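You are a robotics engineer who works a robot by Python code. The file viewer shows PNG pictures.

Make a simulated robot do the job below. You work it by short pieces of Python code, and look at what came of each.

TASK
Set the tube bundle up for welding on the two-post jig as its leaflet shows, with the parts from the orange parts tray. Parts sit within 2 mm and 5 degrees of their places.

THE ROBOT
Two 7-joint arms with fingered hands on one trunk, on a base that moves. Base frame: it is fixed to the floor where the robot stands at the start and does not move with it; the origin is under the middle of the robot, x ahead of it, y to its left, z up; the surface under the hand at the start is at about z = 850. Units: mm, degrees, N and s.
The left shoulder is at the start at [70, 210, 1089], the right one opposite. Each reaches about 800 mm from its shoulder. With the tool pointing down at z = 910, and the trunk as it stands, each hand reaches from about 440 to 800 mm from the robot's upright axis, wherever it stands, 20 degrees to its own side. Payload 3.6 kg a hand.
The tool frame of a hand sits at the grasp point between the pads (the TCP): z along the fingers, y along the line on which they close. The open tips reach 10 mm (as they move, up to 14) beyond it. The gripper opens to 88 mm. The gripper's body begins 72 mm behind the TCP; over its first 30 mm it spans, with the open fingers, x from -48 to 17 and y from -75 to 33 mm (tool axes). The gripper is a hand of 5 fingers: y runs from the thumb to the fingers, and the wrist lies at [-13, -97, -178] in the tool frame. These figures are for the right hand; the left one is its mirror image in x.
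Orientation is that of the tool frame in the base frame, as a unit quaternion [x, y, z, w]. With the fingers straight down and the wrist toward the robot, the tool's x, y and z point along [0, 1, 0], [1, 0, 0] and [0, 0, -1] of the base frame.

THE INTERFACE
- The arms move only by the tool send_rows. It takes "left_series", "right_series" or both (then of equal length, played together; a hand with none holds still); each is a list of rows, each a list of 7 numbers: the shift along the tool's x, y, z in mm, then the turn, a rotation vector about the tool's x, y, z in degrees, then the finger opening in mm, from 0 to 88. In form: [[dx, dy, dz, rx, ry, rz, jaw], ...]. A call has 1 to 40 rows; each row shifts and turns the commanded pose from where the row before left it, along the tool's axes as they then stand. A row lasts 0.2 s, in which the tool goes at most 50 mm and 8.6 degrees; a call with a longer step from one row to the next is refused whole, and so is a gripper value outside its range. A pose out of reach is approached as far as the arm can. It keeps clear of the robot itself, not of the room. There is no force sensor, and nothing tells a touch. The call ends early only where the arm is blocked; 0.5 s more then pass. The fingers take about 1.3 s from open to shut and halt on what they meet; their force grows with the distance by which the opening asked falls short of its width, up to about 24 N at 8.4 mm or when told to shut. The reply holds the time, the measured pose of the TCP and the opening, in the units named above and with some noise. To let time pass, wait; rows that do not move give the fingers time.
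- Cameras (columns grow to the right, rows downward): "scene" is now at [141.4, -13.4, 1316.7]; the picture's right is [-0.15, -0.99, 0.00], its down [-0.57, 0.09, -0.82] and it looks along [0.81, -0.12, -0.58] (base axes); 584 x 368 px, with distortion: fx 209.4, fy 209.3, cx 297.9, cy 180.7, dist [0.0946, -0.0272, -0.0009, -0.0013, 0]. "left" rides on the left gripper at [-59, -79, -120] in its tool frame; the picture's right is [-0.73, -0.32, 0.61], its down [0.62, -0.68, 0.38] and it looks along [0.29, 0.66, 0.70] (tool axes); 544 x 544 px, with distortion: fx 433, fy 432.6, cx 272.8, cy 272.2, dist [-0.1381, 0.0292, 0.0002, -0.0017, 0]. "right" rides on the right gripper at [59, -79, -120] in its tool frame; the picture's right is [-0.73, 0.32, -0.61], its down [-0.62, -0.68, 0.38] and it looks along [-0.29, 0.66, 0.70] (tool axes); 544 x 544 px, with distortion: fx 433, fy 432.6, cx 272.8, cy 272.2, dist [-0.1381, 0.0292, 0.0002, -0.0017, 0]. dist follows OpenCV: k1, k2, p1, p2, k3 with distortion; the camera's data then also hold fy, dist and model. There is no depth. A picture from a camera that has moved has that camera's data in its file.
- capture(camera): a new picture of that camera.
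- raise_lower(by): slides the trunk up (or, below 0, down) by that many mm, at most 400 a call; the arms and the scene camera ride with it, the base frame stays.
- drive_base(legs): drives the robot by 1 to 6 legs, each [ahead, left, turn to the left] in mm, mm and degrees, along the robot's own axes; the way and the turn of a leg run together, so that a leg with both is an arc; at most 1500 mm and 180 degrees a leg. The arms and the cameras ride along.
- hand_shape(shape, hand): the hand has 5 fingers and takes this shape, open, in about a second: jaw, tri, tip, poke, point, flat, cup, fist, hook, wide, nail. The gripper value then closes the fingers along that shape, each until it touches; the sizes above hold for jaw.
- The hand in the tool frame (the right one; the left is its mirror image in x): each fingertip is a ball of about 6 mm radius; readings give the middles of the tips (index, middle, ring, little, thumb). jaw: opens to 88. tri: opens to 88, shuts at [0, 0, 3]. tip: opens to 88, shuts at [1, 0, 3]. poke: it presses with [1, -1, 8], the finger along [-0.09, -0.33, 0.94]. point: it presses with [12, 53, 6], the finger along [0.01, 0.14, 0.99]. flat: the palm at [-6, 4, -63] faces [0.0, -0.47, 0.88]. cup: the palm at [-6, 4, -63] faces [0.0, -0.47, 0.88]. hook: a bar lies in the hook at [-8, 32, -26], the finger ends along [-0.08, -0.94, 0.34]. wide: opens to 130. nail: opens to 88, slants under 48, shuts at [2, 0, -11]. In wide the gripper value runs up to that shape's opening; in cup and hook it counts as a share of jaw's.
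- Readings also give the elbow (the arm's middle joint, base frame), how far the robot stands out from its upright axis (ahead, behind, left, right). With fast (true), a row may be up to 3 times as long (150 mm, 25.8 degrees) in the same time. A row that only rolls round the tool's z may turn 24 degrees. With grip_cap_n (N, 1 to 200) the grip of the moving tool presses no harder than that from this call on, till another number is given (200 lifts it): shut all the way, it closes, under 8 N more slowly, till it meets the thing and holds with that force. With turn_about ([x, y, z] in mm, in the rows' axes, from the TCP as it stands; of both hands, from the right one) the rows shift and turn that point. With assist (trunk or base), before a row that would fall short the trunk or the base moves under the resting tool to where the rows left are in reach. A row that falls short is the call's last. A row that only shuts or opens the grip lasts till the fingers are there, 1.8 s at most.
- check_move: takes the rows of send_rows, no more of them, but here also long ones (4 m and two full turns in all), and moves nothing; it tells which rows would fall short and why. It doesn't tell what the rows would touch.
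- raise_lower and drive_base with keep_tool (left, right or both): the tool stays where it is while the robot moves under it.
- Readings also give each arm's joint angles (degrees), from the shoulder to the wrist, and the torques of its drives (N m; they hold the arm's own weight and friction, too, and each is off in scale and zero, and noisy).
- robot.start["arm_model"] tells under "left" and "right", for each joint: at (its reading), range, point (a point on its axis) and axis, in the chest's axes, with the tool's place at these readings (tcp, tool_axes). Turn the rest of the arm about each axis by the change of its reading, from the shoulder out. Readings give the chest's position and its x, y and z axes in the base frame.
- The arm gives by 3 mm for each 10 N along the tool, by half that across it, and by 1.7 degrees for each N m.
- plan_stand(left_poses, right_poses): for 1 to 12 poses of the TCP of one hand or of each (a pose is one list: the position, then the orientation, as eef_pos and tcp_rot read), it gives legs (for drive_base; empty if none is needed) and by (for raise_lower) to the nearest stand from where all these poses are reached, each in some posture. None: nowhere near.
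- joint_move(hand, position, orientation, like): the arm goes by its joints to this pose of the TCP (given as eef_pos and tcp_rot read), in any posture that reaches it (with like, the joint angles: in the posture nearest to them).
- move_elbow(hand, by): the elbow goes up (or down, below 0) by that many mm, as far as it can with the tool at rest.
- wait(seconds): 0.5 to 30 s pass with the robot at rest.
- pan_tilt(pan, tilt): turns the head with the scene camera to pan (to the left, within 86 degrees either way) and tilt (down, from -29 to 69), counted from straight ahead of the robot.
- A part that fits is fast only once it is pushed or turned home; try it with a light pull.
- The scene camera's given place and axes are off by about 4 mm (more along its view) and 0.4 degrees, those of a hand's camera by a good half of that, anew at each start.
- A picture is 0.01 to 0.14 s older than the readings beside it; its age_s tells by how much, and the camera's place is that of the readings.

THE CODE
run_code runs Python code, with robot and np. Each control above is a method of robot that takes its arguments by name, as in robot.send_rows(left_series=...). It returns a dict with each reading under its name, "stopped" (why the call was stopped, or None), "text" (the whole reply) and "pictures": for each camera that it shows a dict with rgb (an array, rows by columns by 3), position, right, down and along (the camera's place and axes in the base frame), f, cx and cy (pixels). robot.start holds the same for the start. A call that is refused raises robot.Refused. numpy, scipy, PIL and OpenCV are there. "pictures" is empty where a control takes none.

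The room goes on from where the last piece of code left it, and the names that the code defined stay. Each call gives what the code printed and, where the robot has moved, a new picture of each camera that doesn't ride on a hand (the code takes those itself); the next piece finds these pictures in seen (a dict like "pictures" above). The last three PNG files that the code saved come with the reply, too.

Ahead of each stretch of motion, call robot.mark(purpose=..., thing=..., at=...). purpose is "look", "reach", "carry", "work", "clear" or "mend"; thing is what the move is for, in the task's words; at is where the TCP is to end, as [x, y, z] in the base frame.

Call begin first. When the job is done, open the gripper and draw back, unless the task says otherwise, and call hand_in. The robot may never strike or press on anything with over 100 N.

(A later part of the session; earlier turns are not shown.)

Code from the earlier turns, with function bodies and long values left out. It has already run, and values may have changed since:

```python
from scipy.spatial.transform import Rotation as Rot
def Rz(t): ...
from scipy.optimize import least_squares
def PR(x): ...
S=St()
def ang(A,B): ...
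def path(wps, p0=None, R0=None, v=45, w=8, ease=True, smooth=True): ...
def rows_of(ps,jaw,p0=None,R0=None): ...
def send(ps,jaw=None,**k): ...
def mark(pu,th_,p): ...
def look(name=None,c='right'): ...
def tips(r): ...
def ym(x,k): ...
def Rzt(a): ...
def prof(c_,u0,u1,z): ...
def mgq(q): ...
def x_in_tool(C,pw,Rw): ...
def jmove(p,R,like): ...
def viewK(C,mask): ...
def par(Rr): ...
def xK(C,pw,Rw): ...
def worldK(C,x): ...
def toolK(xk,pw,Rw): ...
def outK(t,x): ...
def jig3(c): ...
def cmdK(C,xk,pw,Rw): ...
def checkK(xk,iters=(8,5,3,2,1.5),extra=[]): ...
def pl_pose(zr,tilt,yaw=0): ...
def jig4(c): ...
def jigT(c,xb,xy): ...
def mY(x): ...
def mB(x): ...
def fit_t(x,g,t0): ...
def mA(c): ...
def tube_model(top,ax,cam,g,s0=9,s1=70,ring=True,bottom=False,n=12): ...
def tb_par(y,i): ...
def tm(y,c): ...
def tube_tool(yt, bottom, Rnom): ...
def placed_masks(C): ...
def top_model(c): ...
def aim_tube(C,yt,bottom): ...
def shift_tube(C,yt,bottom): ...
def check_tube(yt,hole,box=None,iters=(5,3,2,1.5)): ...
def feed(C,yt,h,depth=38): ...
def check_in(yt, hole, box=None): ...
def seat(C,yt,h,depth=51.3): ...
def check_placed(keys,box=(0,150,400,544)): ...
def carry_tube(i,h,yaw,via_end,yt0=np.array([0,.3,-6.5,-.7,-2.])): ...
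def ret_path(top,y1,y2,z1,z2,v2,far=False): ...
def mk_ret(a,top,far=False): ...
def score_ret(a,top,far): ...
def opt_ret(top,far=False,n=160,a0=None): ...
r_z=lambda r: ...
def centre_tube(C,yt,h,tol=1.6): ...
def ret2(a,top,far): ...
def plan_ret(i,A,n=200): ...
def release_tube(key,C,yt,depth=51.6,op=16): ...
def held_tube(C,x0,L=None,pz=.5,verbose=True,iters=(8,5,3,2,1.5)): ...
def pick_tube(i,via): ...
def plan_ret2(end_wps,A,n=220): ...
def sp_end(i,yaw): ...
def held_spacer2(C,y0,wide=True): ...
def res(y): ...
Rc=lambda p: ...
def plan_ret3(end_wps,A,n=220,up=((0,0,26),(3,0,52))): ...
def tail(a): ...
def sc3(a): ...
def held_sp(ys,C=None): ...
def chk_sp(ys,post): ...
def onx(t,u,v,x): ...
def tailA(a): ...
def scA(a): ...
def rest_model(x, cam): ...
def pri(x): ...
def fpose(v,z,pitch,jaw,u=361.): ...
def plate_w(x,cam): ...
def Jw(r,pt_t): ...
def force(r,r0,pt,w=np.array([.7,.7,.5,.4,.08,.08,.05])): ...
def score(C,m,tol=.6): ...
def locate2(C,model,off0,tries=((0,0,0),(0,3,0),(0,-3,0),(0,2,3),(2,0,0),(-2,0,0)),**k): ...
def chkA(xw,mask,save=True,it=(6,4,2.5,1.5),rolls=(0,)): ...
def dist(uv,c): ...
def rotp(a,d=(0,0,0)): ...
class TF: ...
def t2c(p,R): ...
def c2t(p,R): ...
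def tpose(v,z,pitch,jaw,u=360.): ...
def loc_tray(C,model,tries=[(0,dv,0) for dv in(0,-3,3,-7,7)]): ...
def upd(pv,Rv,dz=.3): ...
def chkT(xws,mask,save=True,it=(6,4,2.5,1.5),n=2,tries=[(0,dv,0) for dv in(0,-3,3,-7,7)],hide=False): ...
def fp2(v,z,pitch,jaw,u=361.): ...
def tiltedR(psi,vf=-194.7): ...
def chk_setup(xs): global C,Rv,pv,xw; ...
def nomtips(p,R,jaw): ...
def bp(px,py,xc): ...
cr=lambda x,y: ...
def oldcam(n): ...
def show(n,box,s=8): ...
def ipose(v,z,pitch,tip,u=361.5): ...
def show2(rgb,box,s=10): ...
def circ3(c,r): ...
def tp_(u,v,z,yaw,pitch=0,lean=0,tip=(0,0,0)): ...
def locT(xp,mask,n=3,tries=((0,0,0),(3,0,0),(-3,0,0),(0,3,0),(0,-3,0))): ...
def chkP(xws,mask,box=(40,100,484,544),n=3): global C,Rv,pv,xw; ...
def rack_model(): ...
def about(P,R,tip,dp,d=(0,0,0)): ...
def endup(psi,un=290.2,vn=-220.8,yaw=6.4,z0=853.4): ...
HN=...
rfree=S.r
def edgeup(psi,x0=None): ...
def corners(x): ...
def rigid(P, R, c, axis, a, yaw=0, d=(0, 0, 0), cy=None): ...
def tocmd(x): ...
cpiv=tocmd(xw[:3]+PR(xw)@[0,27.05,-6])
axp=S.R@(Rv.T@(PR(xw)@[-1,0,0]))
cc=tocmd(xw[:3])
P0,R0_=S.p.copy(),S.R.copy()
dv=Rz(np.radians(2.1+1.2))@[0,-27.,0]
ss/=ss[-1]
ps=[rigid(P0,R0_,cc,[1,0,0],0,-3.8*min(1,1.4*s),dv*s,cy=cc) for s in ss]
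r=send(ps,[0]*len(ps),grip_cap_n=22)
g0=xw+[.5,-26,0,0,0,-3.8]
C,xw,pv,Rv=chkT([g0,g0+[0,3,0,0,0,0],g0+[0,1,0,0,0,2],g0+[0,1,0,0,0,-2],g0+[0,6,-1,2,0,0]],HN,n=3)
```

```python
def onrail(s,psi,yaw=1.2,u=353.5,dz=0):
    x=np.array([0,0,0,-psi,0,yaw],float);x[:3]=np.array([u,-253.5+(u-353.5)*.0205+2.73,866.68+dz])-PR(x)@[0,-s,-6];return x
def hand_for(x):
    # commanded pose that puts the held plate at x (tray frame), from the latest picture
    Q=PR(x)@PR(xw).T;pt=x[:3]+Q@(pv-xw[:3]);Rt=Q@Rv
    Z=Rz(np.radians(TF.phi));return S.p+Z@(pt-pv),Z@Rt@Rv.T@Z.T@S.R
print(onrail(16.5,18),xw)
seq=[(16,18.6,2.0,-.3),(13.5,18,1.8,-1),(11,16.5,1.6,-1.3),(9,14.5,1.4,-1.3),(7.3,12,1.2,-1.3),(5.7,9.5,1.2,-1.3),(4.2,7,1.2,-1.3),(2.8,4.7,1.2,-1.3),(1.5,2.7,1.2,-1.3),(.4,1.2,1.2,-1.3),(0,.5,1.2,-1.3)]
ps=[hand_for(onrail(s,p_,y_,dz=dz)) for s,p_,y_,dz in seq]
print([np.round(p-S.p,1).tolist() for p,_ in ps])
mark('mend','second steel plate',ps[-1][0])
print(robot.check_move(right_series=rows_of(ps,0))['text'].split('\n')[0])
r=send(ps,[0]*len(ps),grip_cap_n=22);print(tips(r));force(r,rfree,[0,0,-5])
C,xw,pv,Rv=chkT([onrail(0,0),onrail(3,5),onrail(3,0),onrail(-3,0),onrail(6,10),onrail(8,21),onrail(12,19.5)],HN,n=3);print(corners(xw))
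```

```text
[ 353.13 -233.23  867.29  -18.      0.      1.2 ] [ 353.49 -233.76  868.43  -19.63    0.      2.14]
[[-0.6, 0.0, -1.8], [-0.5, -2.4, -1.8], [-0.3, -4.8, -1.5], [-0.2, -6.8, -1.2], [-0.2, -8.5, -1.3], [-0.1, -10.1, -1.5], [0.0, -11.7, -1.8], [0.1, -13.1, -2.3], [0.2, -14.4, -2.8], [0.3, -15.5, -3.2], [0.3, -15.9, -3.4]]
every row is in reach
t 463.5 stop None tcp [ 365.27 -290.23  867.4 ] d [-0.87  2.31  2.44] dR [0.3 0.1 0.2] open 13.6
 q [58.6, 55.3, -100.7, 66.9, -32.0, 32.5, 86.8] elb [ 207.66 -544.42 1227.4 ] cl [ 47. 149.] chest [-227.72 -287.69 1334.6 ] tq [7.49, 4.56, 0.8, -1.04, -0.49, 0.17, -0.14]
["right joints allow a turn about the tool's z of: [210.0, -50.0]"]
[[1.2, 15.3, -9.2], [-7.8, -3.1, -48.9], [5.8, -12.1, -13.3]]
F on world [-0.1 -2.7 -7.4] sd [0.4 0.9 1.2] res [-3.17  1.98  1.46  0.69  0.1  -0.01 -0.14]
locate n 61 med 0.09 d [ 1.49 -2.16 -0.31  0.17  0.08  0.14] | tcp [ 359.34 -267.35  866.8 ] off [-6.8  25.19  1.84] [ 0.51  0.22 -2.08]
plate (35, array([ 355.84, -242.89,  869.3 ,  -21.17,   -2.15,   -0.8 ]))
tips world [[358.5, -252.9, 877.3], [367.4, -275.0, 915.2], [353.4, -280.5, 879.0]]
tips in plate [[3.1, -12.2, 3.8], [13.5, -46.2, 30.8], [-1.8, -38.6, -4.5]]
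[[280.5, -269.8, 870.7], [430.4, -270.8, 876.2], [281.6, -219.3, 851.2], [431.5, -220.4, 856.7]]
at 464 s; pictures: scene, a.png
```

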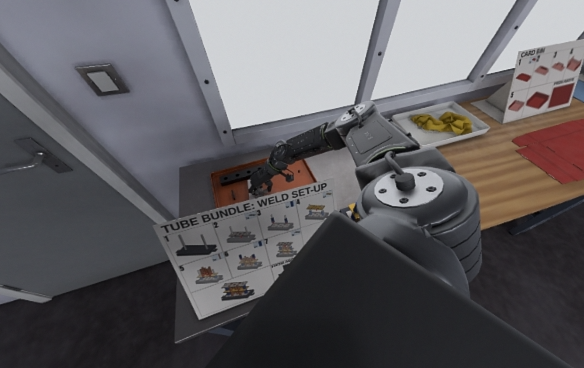

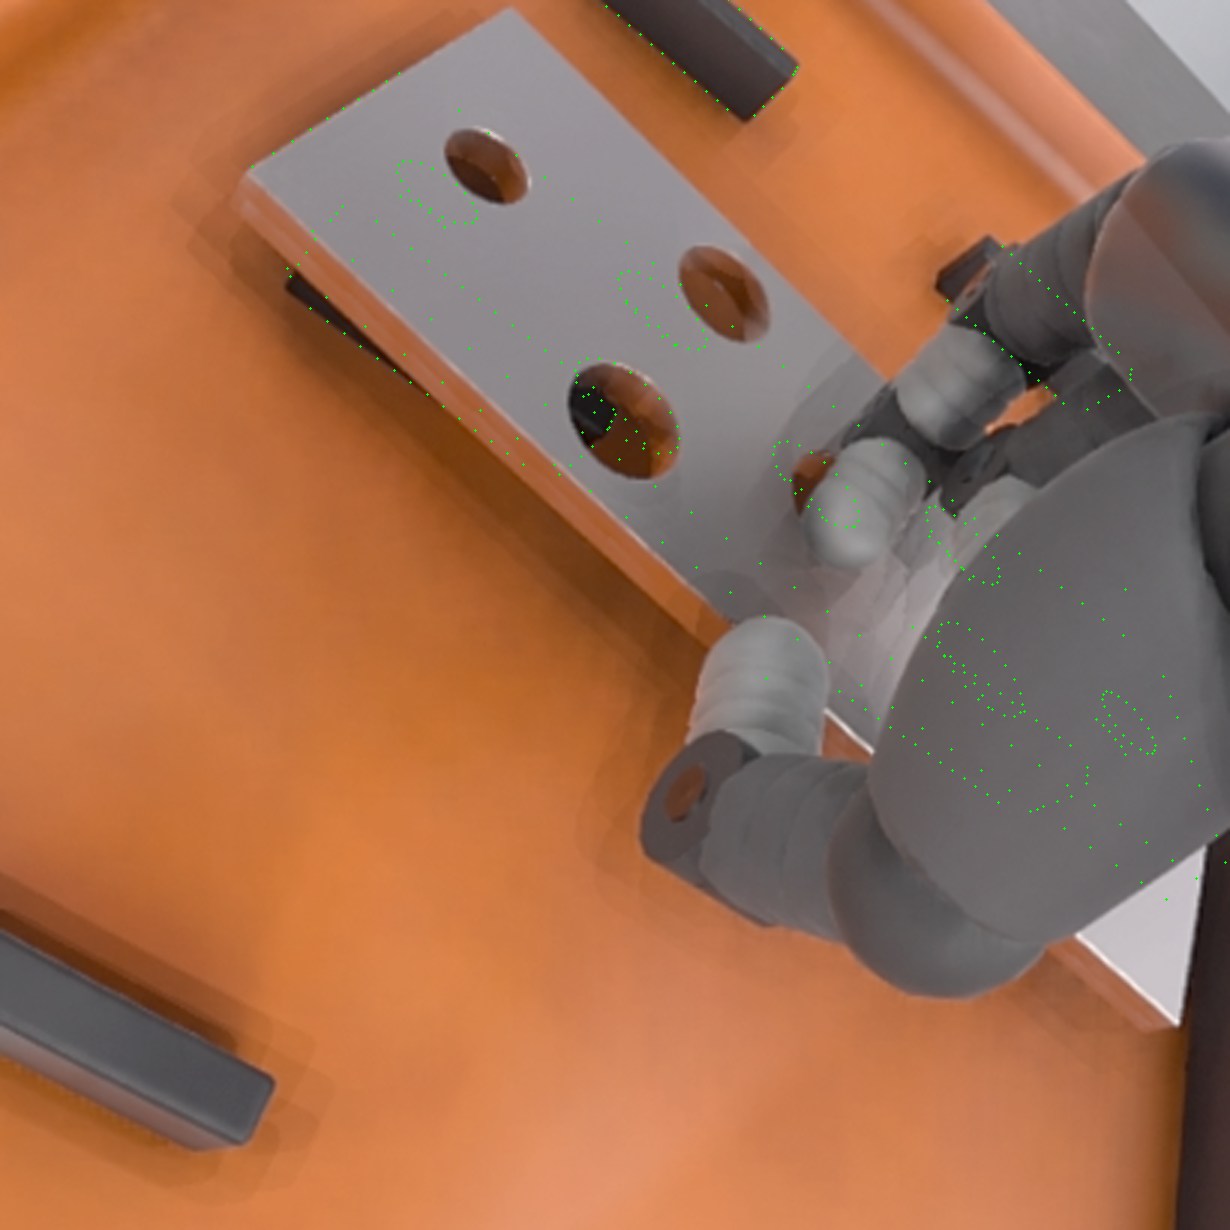

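```python
def pnp(C,pix,pts,x0):
    pix=np.array(pix,float);pts=np.array(pts,float)
    return least_squares(lambda x:(C.proj(x[:3]+pts@PR(x).T)-pix).ravel(),x0).x
pix=[cr(487,166),cr(724,293),cr(624,420),cr(511,8),cr(247,172),cr(1181,1024)]
pts=[(-60,0,0),(-28,15,0),(-28,-15,0),(-75,27,0),(-75,-27,0),(75,-27,0)]
g=pnp(C,pix,pts,onrail(0,0));print(g)
C,xw,pv,Rv=chkT([g],HN,n=3);print(corners(xw))
```

```text
[ 358.01 -247.12  872.82   -2.09   -0.61   -7.75]
locate n 61 med 0.09 d [ 1.51 -2.18 -0.33  0.16  0.08  0.13] | tcp [ 359.34 -267.36  866.83] off [-6.8  25.18  1.87] [ 0.5   0.22 -2.08]
plate (160, array([ 357.85, -247.85,  873.28,   -1.82,   -0.27,   -7.6 ]))
tips world [[358.5, -252.9, 877.4], [367.4, -275.0, 915.2], [353.4, -280.5, 879.0]]
tips in plate [[1.4, -5.1, 3.9], [13.3, -26.9, 41.0], [-0.1, -33.1, 4.7]]
[[279.9, -264.9, 867.8], [428.6, -284.8, 868.5], [287.1, -211.3, 866.1], [435.8, -231.2, 866.8]]
at 464 s; pictures: a.png
```

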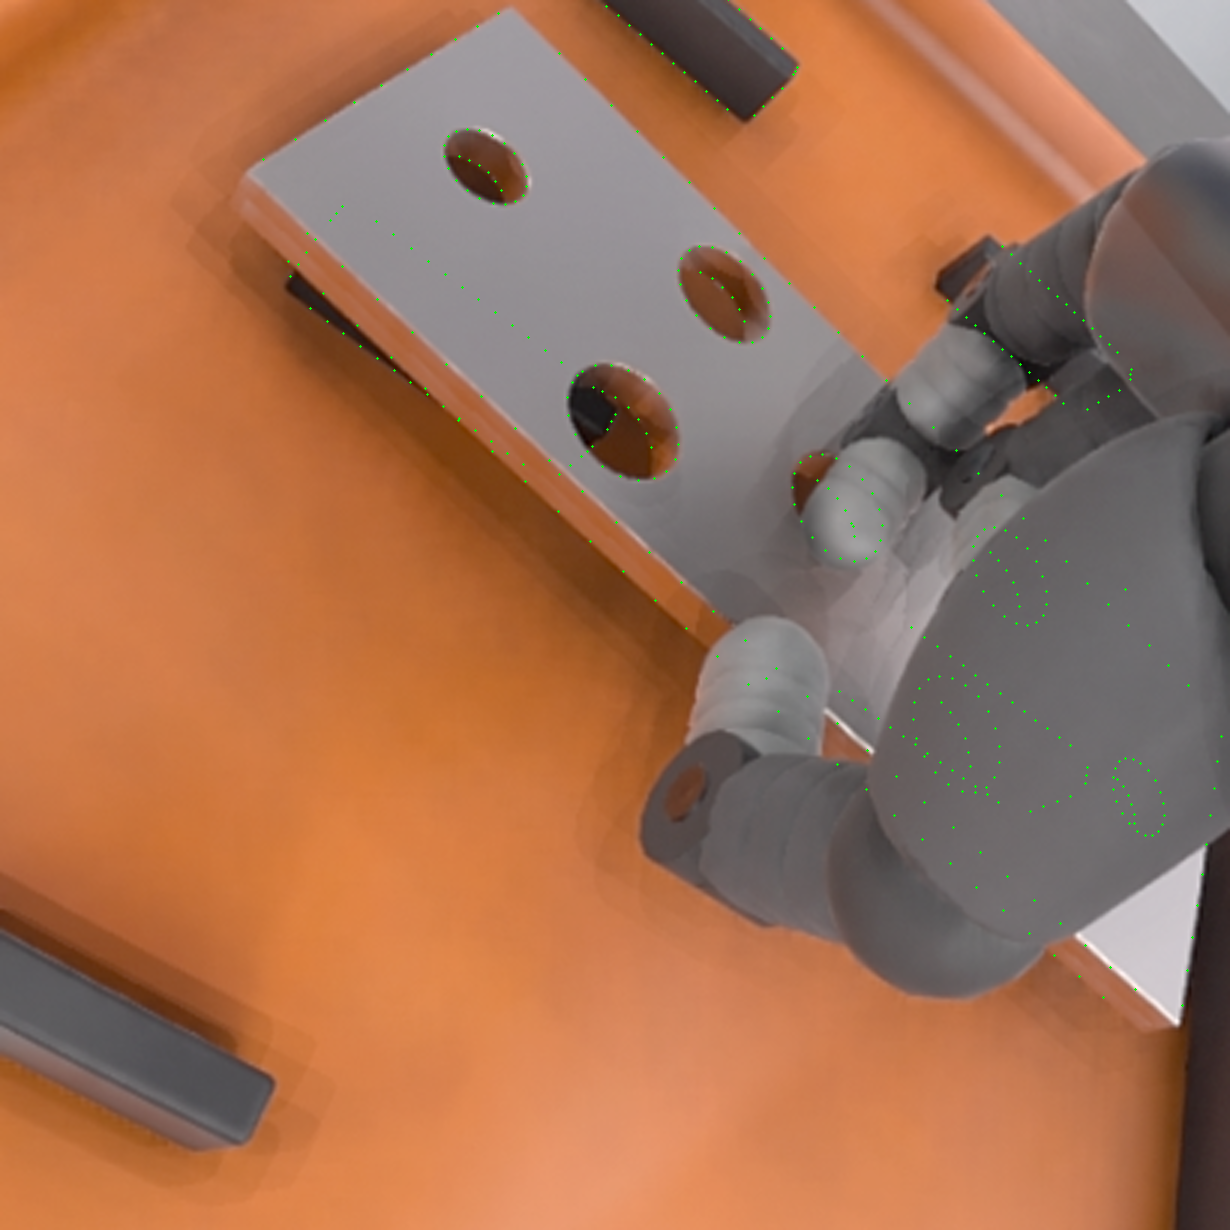

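```python
tg=np.array([357.85,-253.2,873.28+.7,-.5,-.27,-7.6])
ps=[hand_for(xw+(tg-xw)*s) for s in (.3,.7,1)]
print([np.round(p-S.p,1).tolist() for p,_ in ps])
mark('mend','second steel plate',ps[-1][0])
r=send(ps,[0]*len(ps),grip_cap_n=22);print(tips(r));force(r,rfree,[0,0,-5])
C,xw,pv,Rv=chkT([tg+[0,dv,-.7,0,0,dy] for dv in(0,2) for dy in(0,-2.5,-5,2.5)],HN,n=3);print(corners(xw))
```

```text
[[0.1, -1.6, 0.1], [0.2, -3.6, 0.2], [0.2, -5.2, 0.3]]
t 464.5 stop None tcp [ 365.64 -296.45  864.5 ] d [-0.73  1.29 -0.72] dR [-0.1  0.2 -0.1] open 13.4
 q [57.0, 56.1, -99.0, 66.6, -30.6, 33.1, 84.4] elb [ 204.54 -549.64 1223.3 ] cl [ 46. 150.] chest [-227.72 -289.39 1335.7 ] tq [9.15, 4.39, 1.79, 0.84, -0.13, 0.07, -0.04]
["right joints allow a turn about the tool's z of: [220.0, -50.0]"]
[[1.2, 15.3, -9.2], [-7.8, -3.1, -48.9], [3.9, -12.7, -12.1]]
F on world [ 0.  -0.  -5.4] sd [0.4 0.9 1.2] res [-3.09  3.23  1.09  1.73  0.08 -0.09 -0.07]
locate n 49 med 0.09 d [ 1.29 -0.92  0.5   0.16 -0.09 -0.05] | tcp [ 359.97 -273.    865.66] off [-6.4  24.74  0.44] [ 0.05  0.21 -1.93]
plate (164, array([ 357.8 , -254.45,  873.26,    2.18,    0.25,   -3.95]))
tips world [[359.1, -258.7, 876.4], [367.9, -281.3, 913.9], [355.9, -286.8, 876.4]]
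tips in plate [[1.6, -4.0, 3.3], [11.8, -24.5, 41.7], [0.3, -32.3, 4.4]]
[[281.1, -276.0, 866.6], [430.7, -286.3, 865.9], [284.8, -222.1, 868.6], [434.5, -232.4, 868.0]]
at 464 s; pictures: scene, a.png
```

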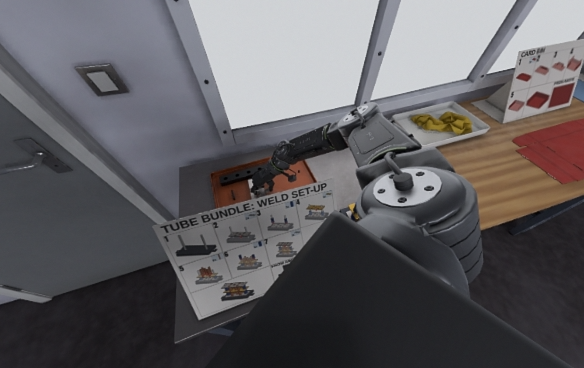

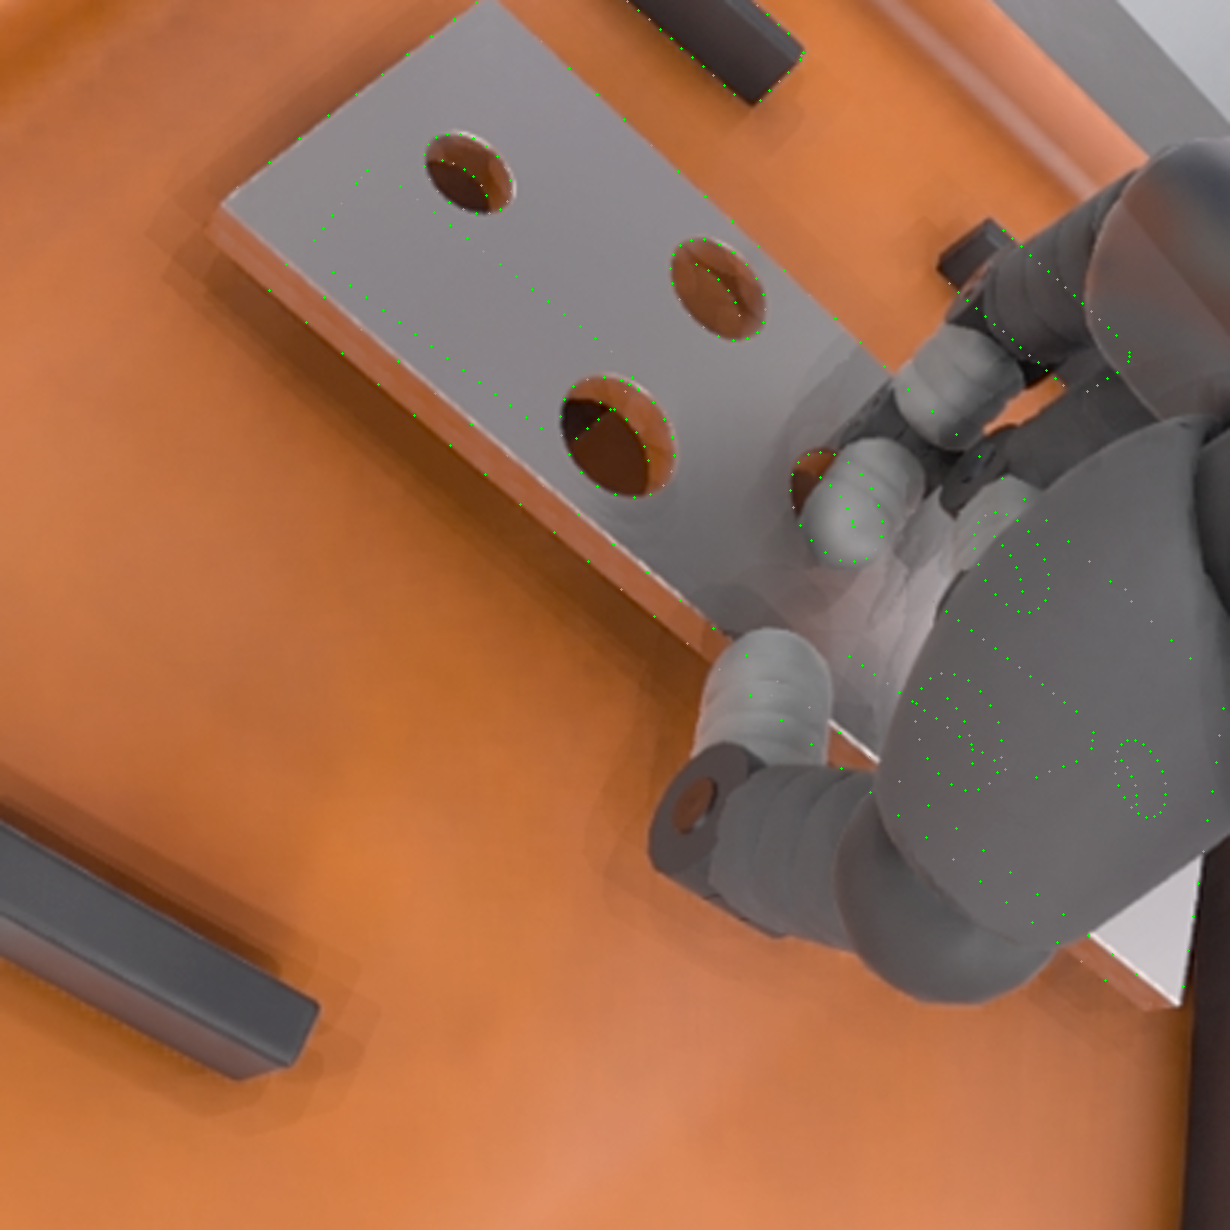

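```python
mark('clear','second steel plate',S.p+[0,0,12])
q=(S.p+[0,.6,.8],S.R)
r=send([q,q],[0,0],grip_cap_n=6);print(tips(r));force(r,rfree,[0,0,-5])
C,xw,pv,Rv=chkT([xw,xw+[0,.5,0,-2,0,0]],HN,n=3)
```

```text
t 465.4 stop None tcp [ 366.32 -297.03  864.8 ] d [-0.04  0.1  -1.22] dR [-0.1 -0.  -0.1] open 14.8
 q [56.9, 56.1, -99.0, 66.7, -30.6, 33.0, 84.4] elb [ 203.6  -551.99 1225.5 ] cl [ 46. 150.] chest [-227.41 -289.79 1335.7 ] tq [13.52, 2.69, 3.19, 1.0, 0.31, 0.06, -0.02]
["right joints allow a turn about the tool's z of: [220.0, -50.0]"]
[[2.2, 13.7, -10.1], [-7.8, -3.1, -48.9], [1.7, -14.3, -11.9]]
F on world [ 0.8  1.9 -0.9] sd [0.4 0.9 1.2] res [-1.44  2.14  0.43  1.32  0.04 -0.05 -0.09]
locate n 50 med 0.12 d [ 0.08 -3.46  4.7   0.24  0.2   0.21] | tcp [ 359.16 -274.65  864.7 ] off [-7.21 22.48 -1.31] [ 0.23  0.23 -2.09]
plate (74, array([ 357.51, -254.3 ,  872.5 ,    0.5 ,    0.6 ,    2.3 ]))
tips world [[357.3, -262.1, 876.2], [367.1, -283.2, 912.9], [357.2, -290.1, 875.0]]
tips in plate [[-0.6, -7.7, 3.8], [8.0, -28.9, 40.8], [-1.8, -35.7, 2.8]]
at 465 s; pictures: scene, a.png
```

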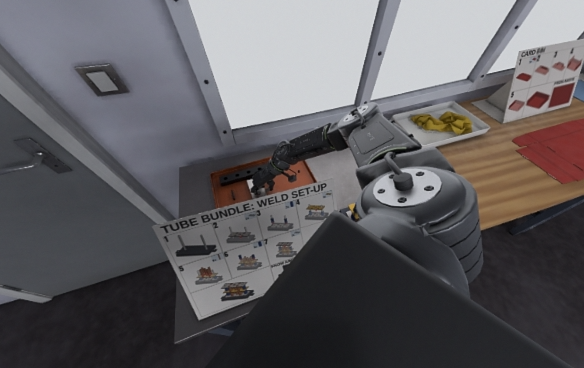

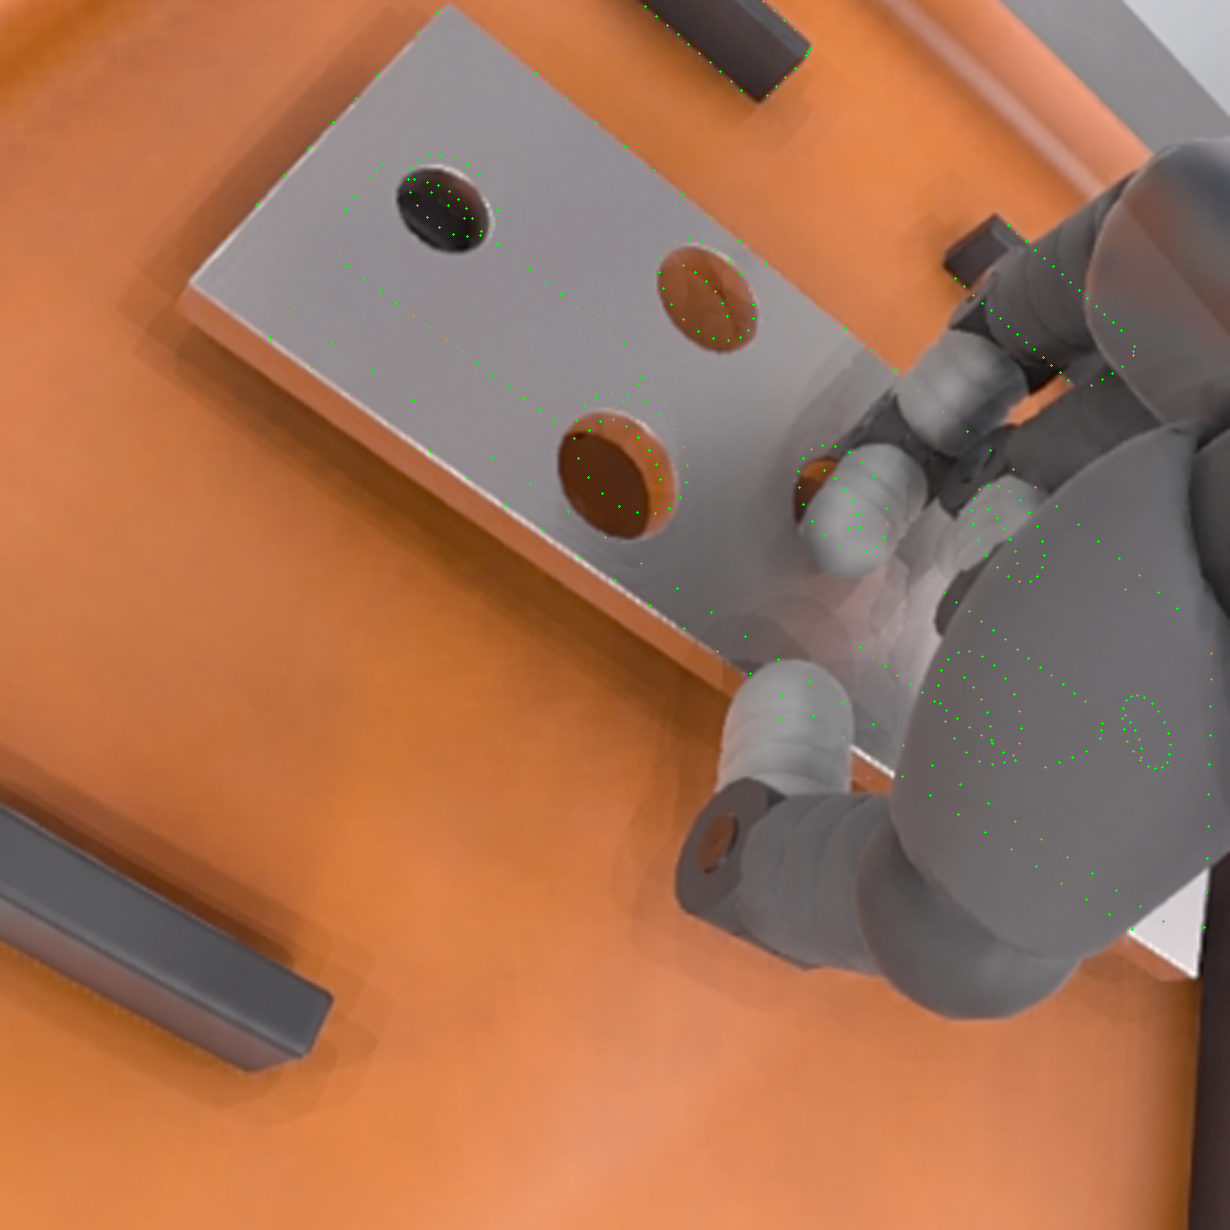

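```python
pix=[cr(444,208),cr(707,297),cr(618,474),cr(448,3),cr(190,283),cr(1196,975)]
g=pnp(C,pix,pts,xw);print(g)
C,xw,pv,Rv=chkT([g],HN,n=4);print(corners(xw))
```

```text
[ 357.78 -257.11  872.61    5.21   -0.09    1.72]
locate n 49 med 0.11 d [ 0.17 -3.22  4.64  0.29  0.19  0.19] | tcp [ 359.25 -274.73  864.71] off [-7.12 22.4  -1.31] [ 0.26  0.25 -2.05]
plate (156, array([ 357.73, -258.03,  873.14,    5.38,    0.07,    1.75]))
tips world [[357.4, -262.2, 876.2], [367.2, -283.3, 912.9], [357.3, -290.2, 875.0]]
tips in plate [[-0.5, -3.8, 3.5], [8.7, -21.7, 42.0], [-1.4, -31.8, 4.9]]
[[283.6, -286.7, 864.7], [433.5, -282.1, 864.5], [281.9, -232.8, 869.8], [431.8, -228.2, 869.6]]
at 465 s; pictures: a.png
```

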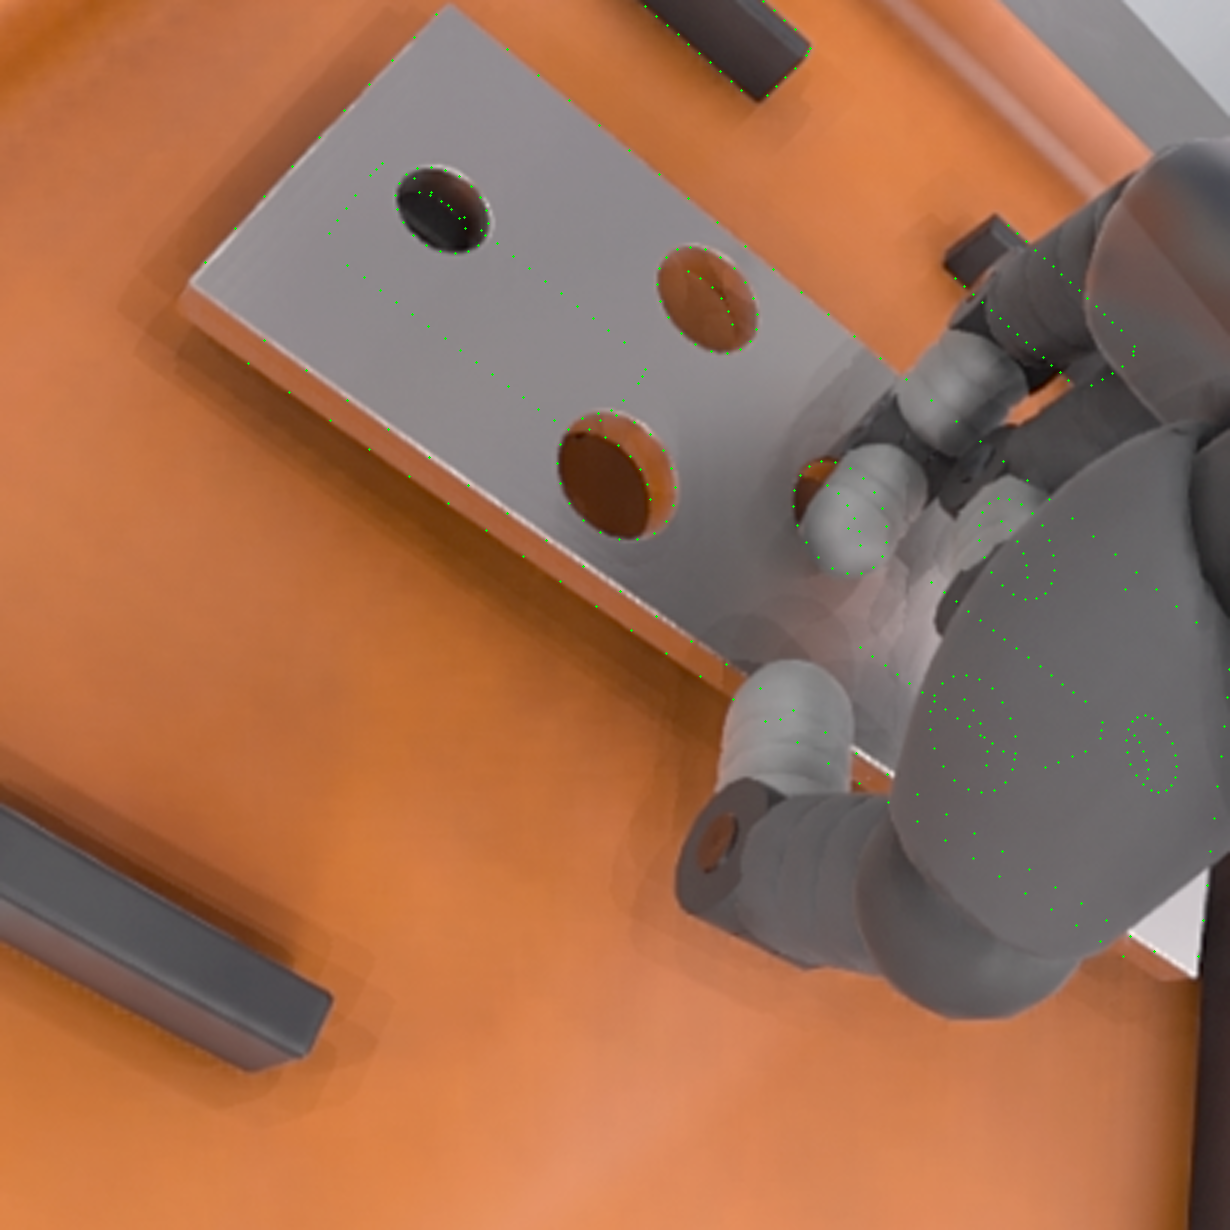

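```python
import time, inspect
C,xw,pv,Rv=chkT([xw],HN,n=4)
print(pv,pv-S.p,corners(xw))
sc=look('b.png','scene')
from PIL import Image
Image.fromarray(C.rgb).resize((1088,1088)).save('c.png')
```

```text
locate n 47 med 0.12 d [-1.68  0.79 -0.15  0.19  0.2   0.23] | tcp [ 359.08 -274.45  864.63] off [-7.29 22.69 -1.39] [ 0.2   0.23 -2.14]
plate (156, array([ 357.59, -257.72,  873.03,    5.32,    0.06,    1.66]))
tips world [[357.2, -261.9, 876.1], [367.0, -282.9, 912.9], [357.1, -289.9, 874.9]]
tips in plate [[-0.5, -3.8, 3.5], [8.7, -21.7, 42.0], [-1.4, -31.8, 4.9]]
[ 359.08 -274.45  864.63] [-7.29 22.69 -1.39] [[283.4, -286.3, 864.6], [433.3, -281.9, 864.5], [281.8, -232.4, 869.6], [431.8, -228.1, 869.5]]
at 465 s; pictures: a.png, b.png, c.png
```

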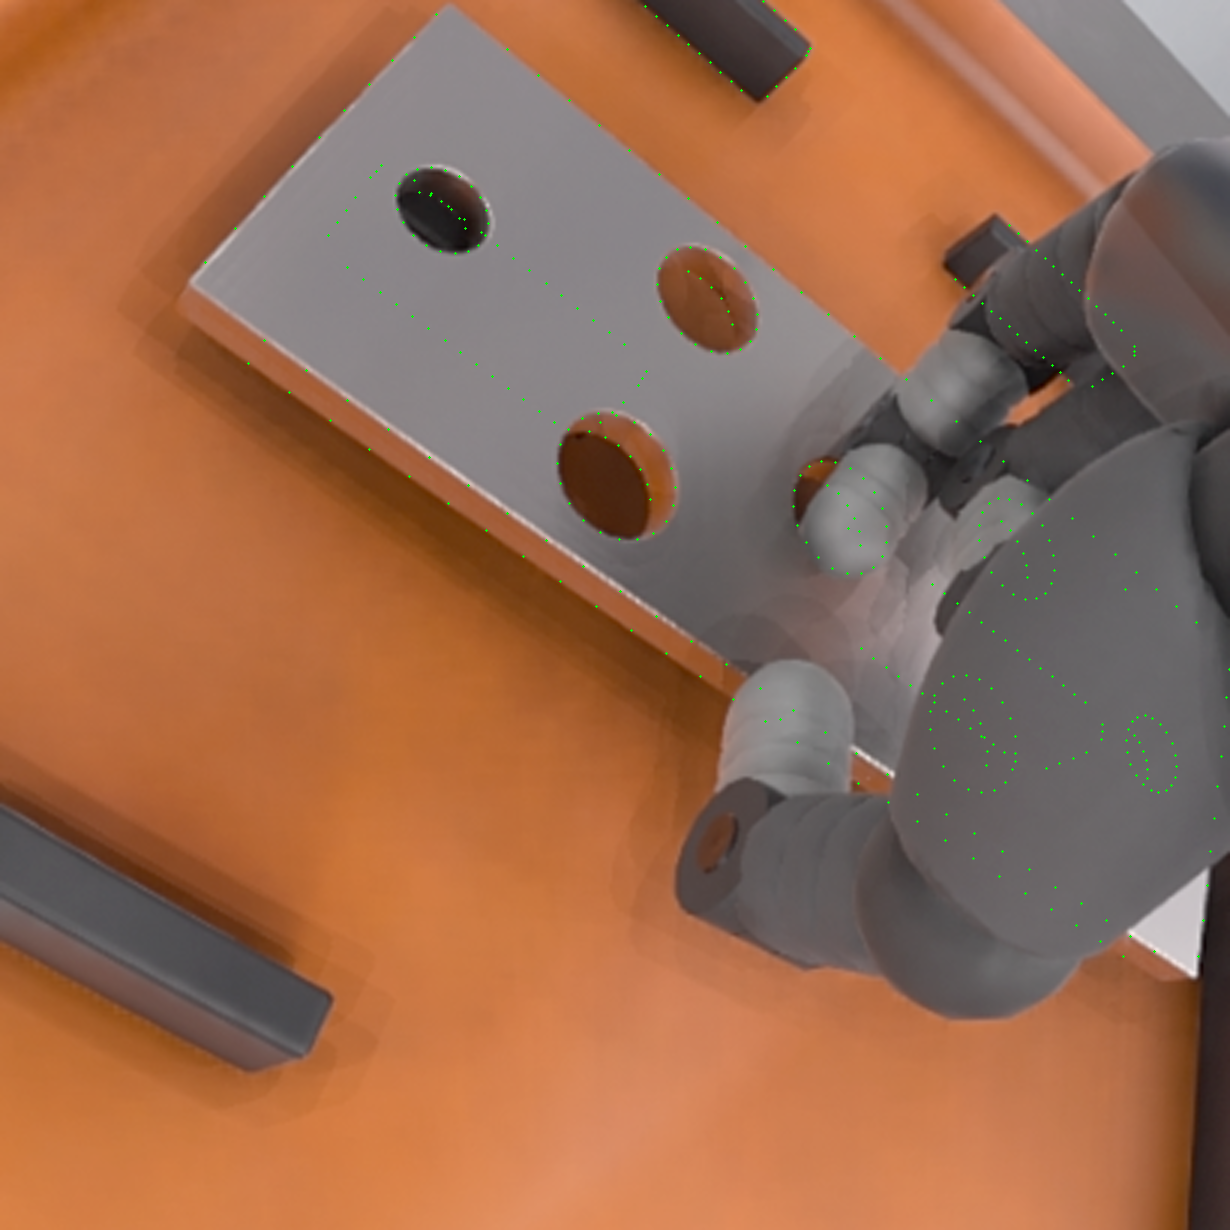

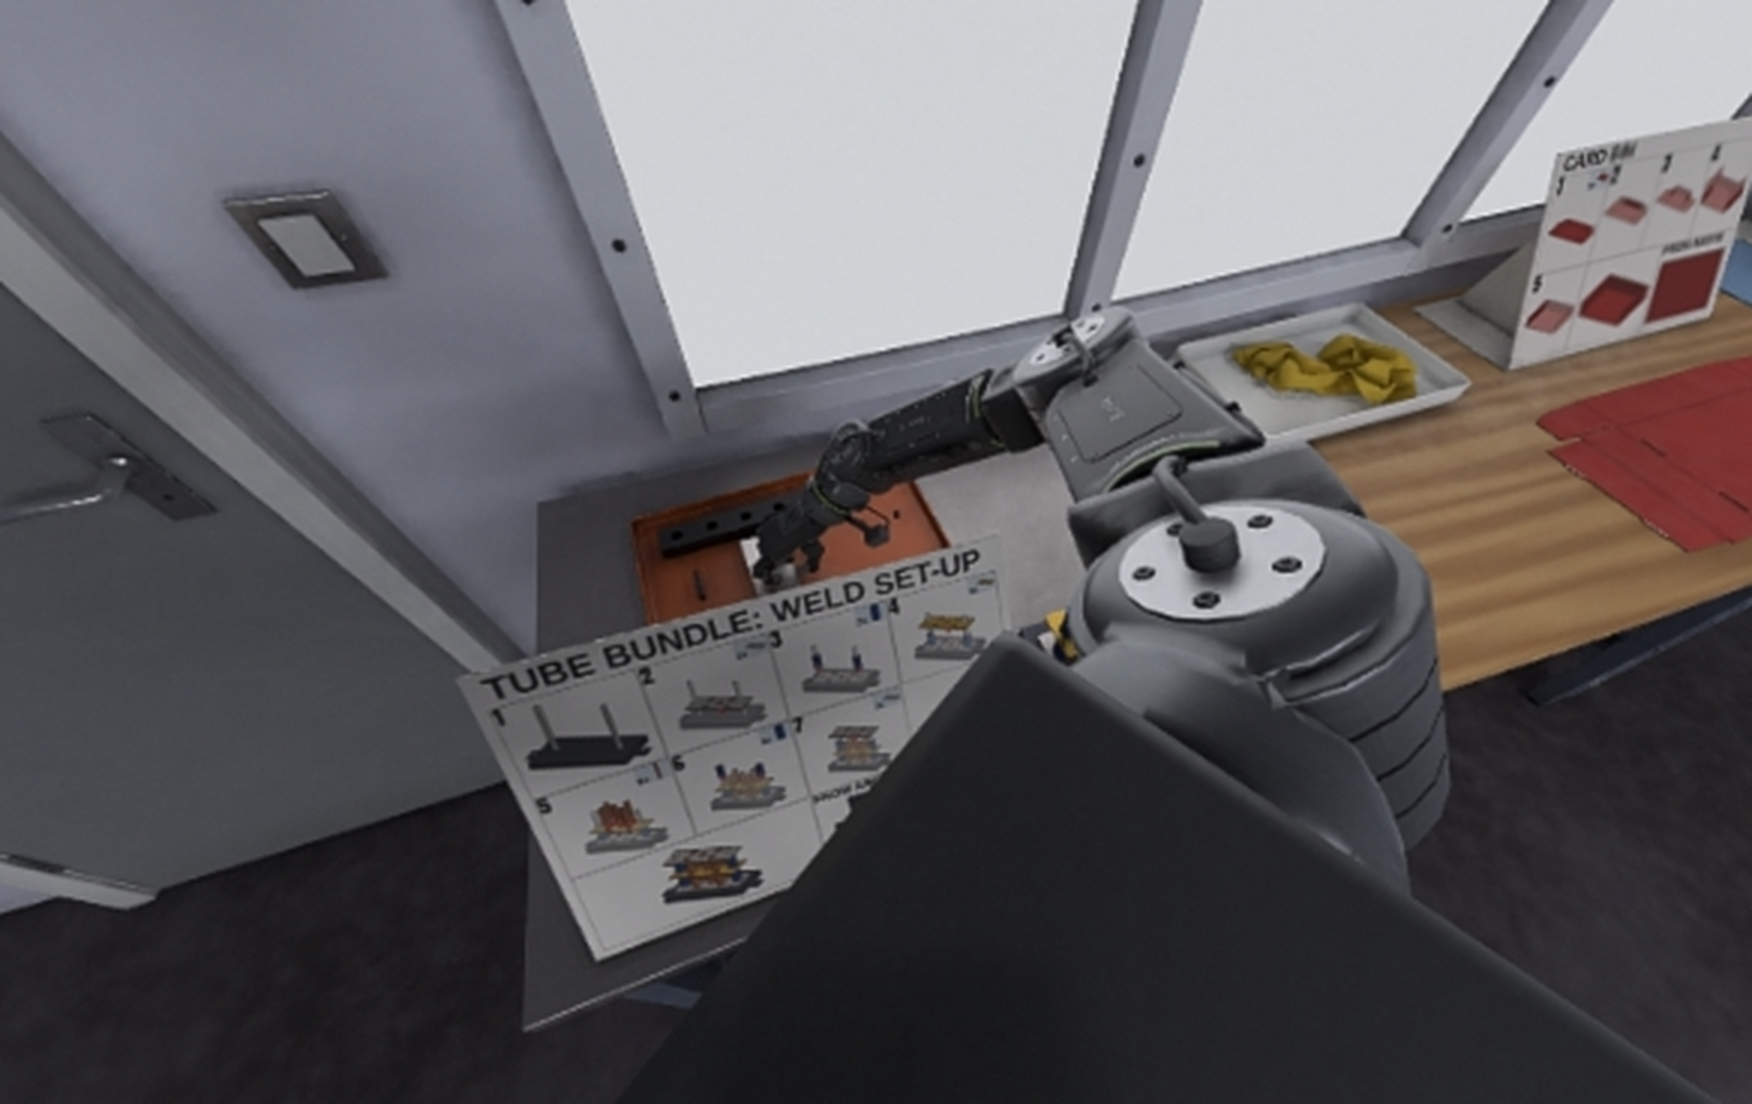

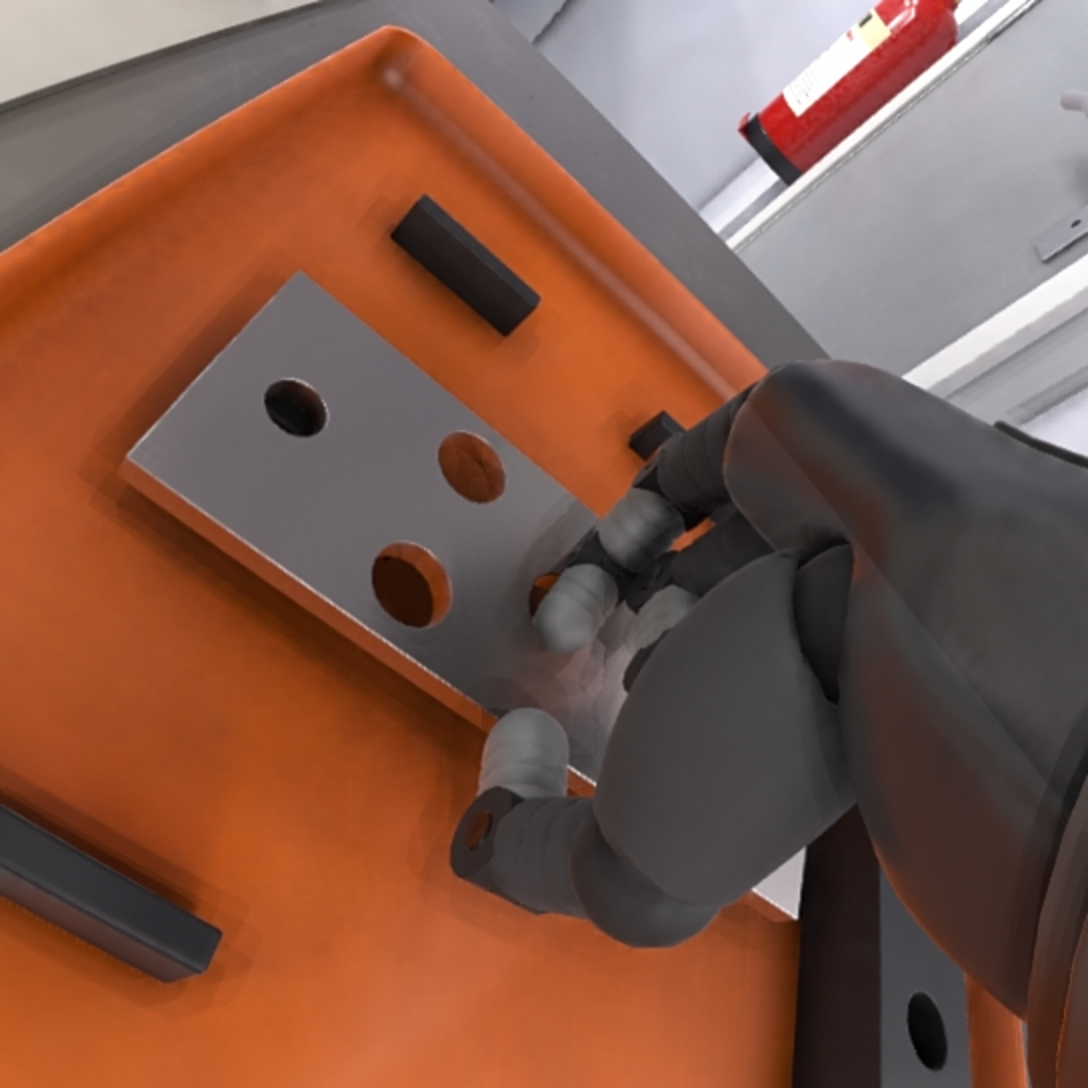

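```python
xt=np.array([357.6,-253.6,872.9,2.5,0.05,1.6])
p1,R1=hand_for(xt);print(p1-S.p,ang(R1,S.R))
mark('mend','steel plate',p1)
ps=path([(p1,R1)],v=1.6,w=1.2,ease=False);print(len(ps))
r=send(ps,0,grip_cap_n=6)
C,xw,pv,Rv=chkT([xt,xw],HN,n=3);print(pv-S.p,corners(xw))
```

```text
[-0.14  3.73  0.71] 2.822880405556288
3
t 466.5 stop None tcp [ 365.93 -293.94  866.7 ] d [-0.3  -0.53 -0.02] dR [0.1 0.1 0.3] open 15.0
 q [60.1, 55.5, -102.7, 67.9, -34.0, 31.4, 89.2] elb [ 209.83 -542.33 1232.2 ] cl [ 52. 149.] chest [-225.95 -290.24 1335.1 ] tq [13.03, 1.89, 2.77, 1.62, 0.3, 0.07, 0.07]
["right joints allow a turn about the tool's z of: [210.0, -50.0]"]
locate n 50 med 0.07 d [ 1.7  -2.46  2.26 -0.08 -0.24 -0.09] | tcp [ 359.96 -269.91  866.41] off [-6.27 23.5  -0.31] [-0.02  0.24 -1.9 ]
plate (155, array([ 358.04, -253.13,  873.83,    2.68,    0.03,    1.92]))
tips world [[358.0, -256.7, 877.2], [367.9, -275.8, 915.0], [358.9, -285.9, 877.9]]
tips in plate [[-0.1, -3.4, 3.6], [9.0, -21.0, 42.2], [-0.2, -32.6, 5.6]]
[-6.27 23.5  -0.31] [[284.0, -282.4, 866.6], [433.9, -277.3, 866.5], [282.2, -228.4, 869.1], [432.1, -223.3, 869.1]]
at 466 s; pictures: scene, a.png
```

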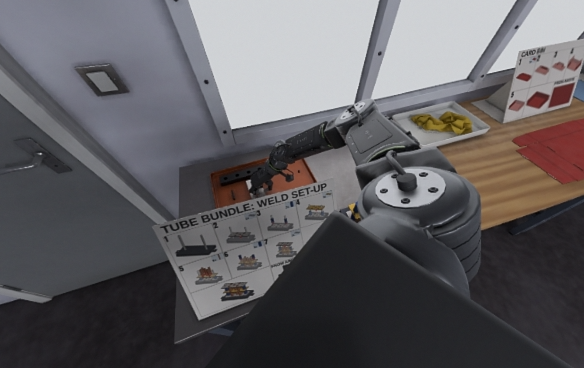

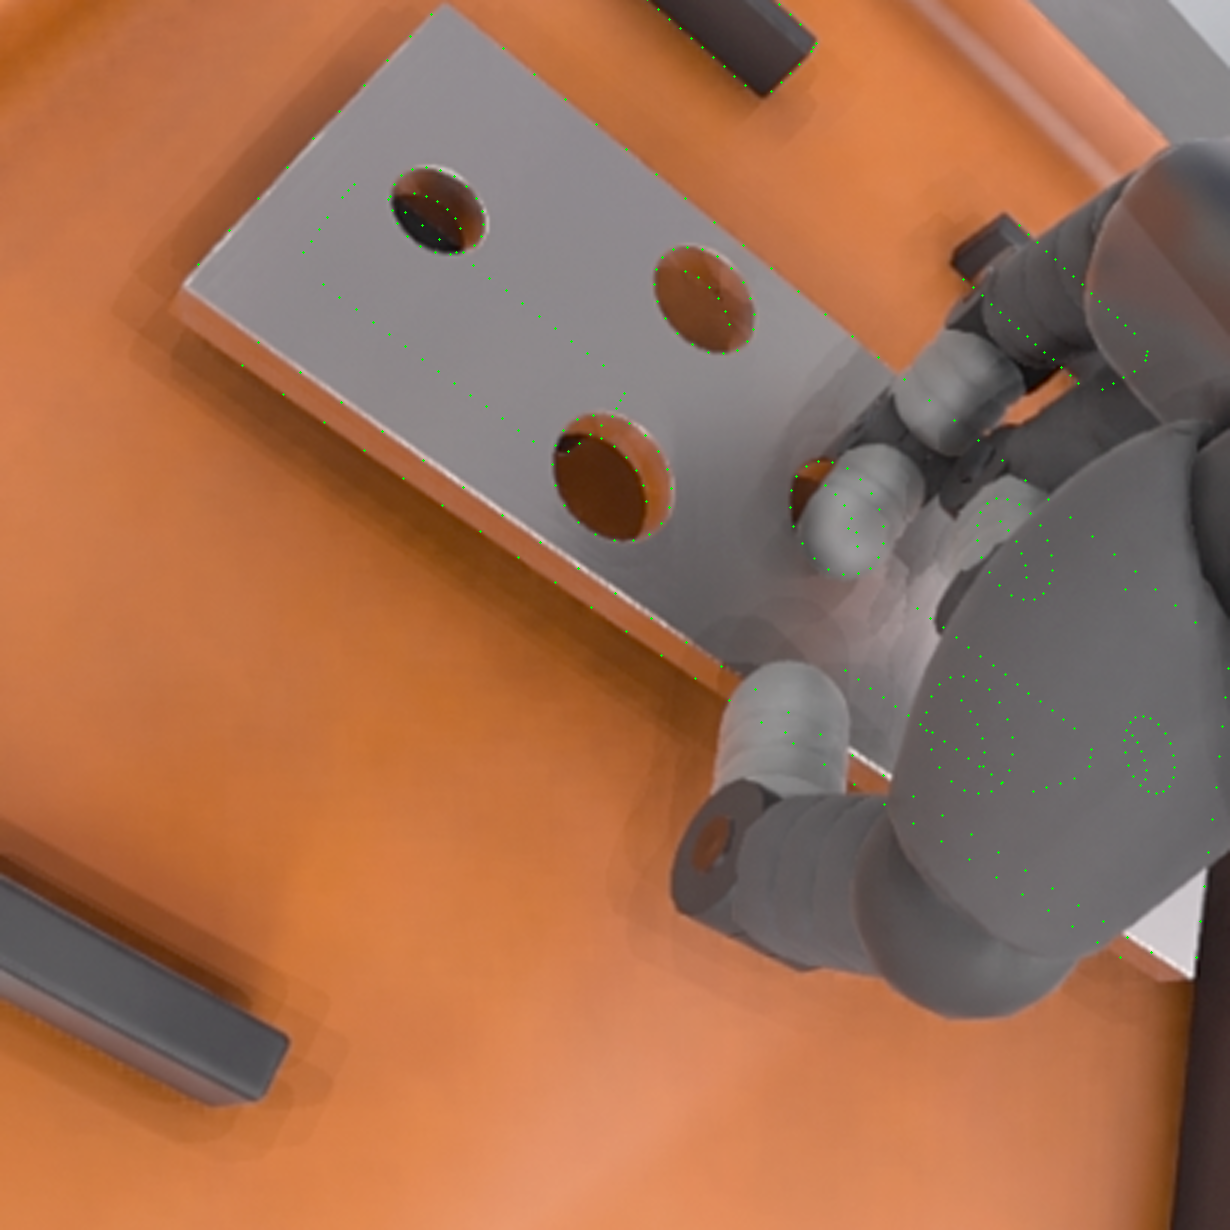

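```python
xt=np.array([358.0,-253.7,873.0,1.8,0.03,1.8])
p1,R1=hand_for(xt);print(p1-S.p,ang(R1,S.R))
mark('mend','steel plate',p1)
r=send([(p1,R1)]*2,0,grip_cap_n=6)
C,xw,pv,Rv=chkT([xt,xw],HN,n=3);print(pv-S.p,corners(xw))
```

```text
[-0.04 -0.69 -0.58] 0.8900967465959732
t 467.1 stop None tcp [ 365.78 -293.81  866.9 ] d [-0.41  0.28  0.75] dR [ 0.1  0.2 -0.2] open 15.0
 q [61.4, 55.4, -104.4, 68.7, -35.3, 30.2, 91.5] elb [ 212.42 -542.82 1233.  ] cl [ 54. 147.] chest [-226.08 -290.39 1335.1 ] tq [12.09, 1.55, 2.28, 1.77, 0.24, 0.13, 0.07]
["right joints allow a turn about the tool's z of: [210.0, -50.0]"]
locate n 50 med 0.06 d [-0.83  3.78 -4.43 -0.01 -0.2  -0.05] | tcp [ 359.71 -269.9   866.21] off [-6.47 24.2   0.06] [ 0.01  0.15 -2.36]
plate (157, array([ 357.94, -253.07,  873.51,    2.08,    0.05,    1.82]))
tips world [[357.9, -256.5, 876.8], [367.4, -275.1, 914.9], [358.5, -285.7, 877.9]]
tips in plate [[-0.1, -3.4, 3.5], [8.8, -20.8, 42.2], [-0.5, -32.5, 5.6]]
[-6.47 24.2   0.06] [[283.8, -282.3, 866.6], [433.7, -277.5, 866.5], [282.1, -228.2, 868.6], [432.0, -223.4, 868.4]]
at 467 s; pictures: scene, a.png
```

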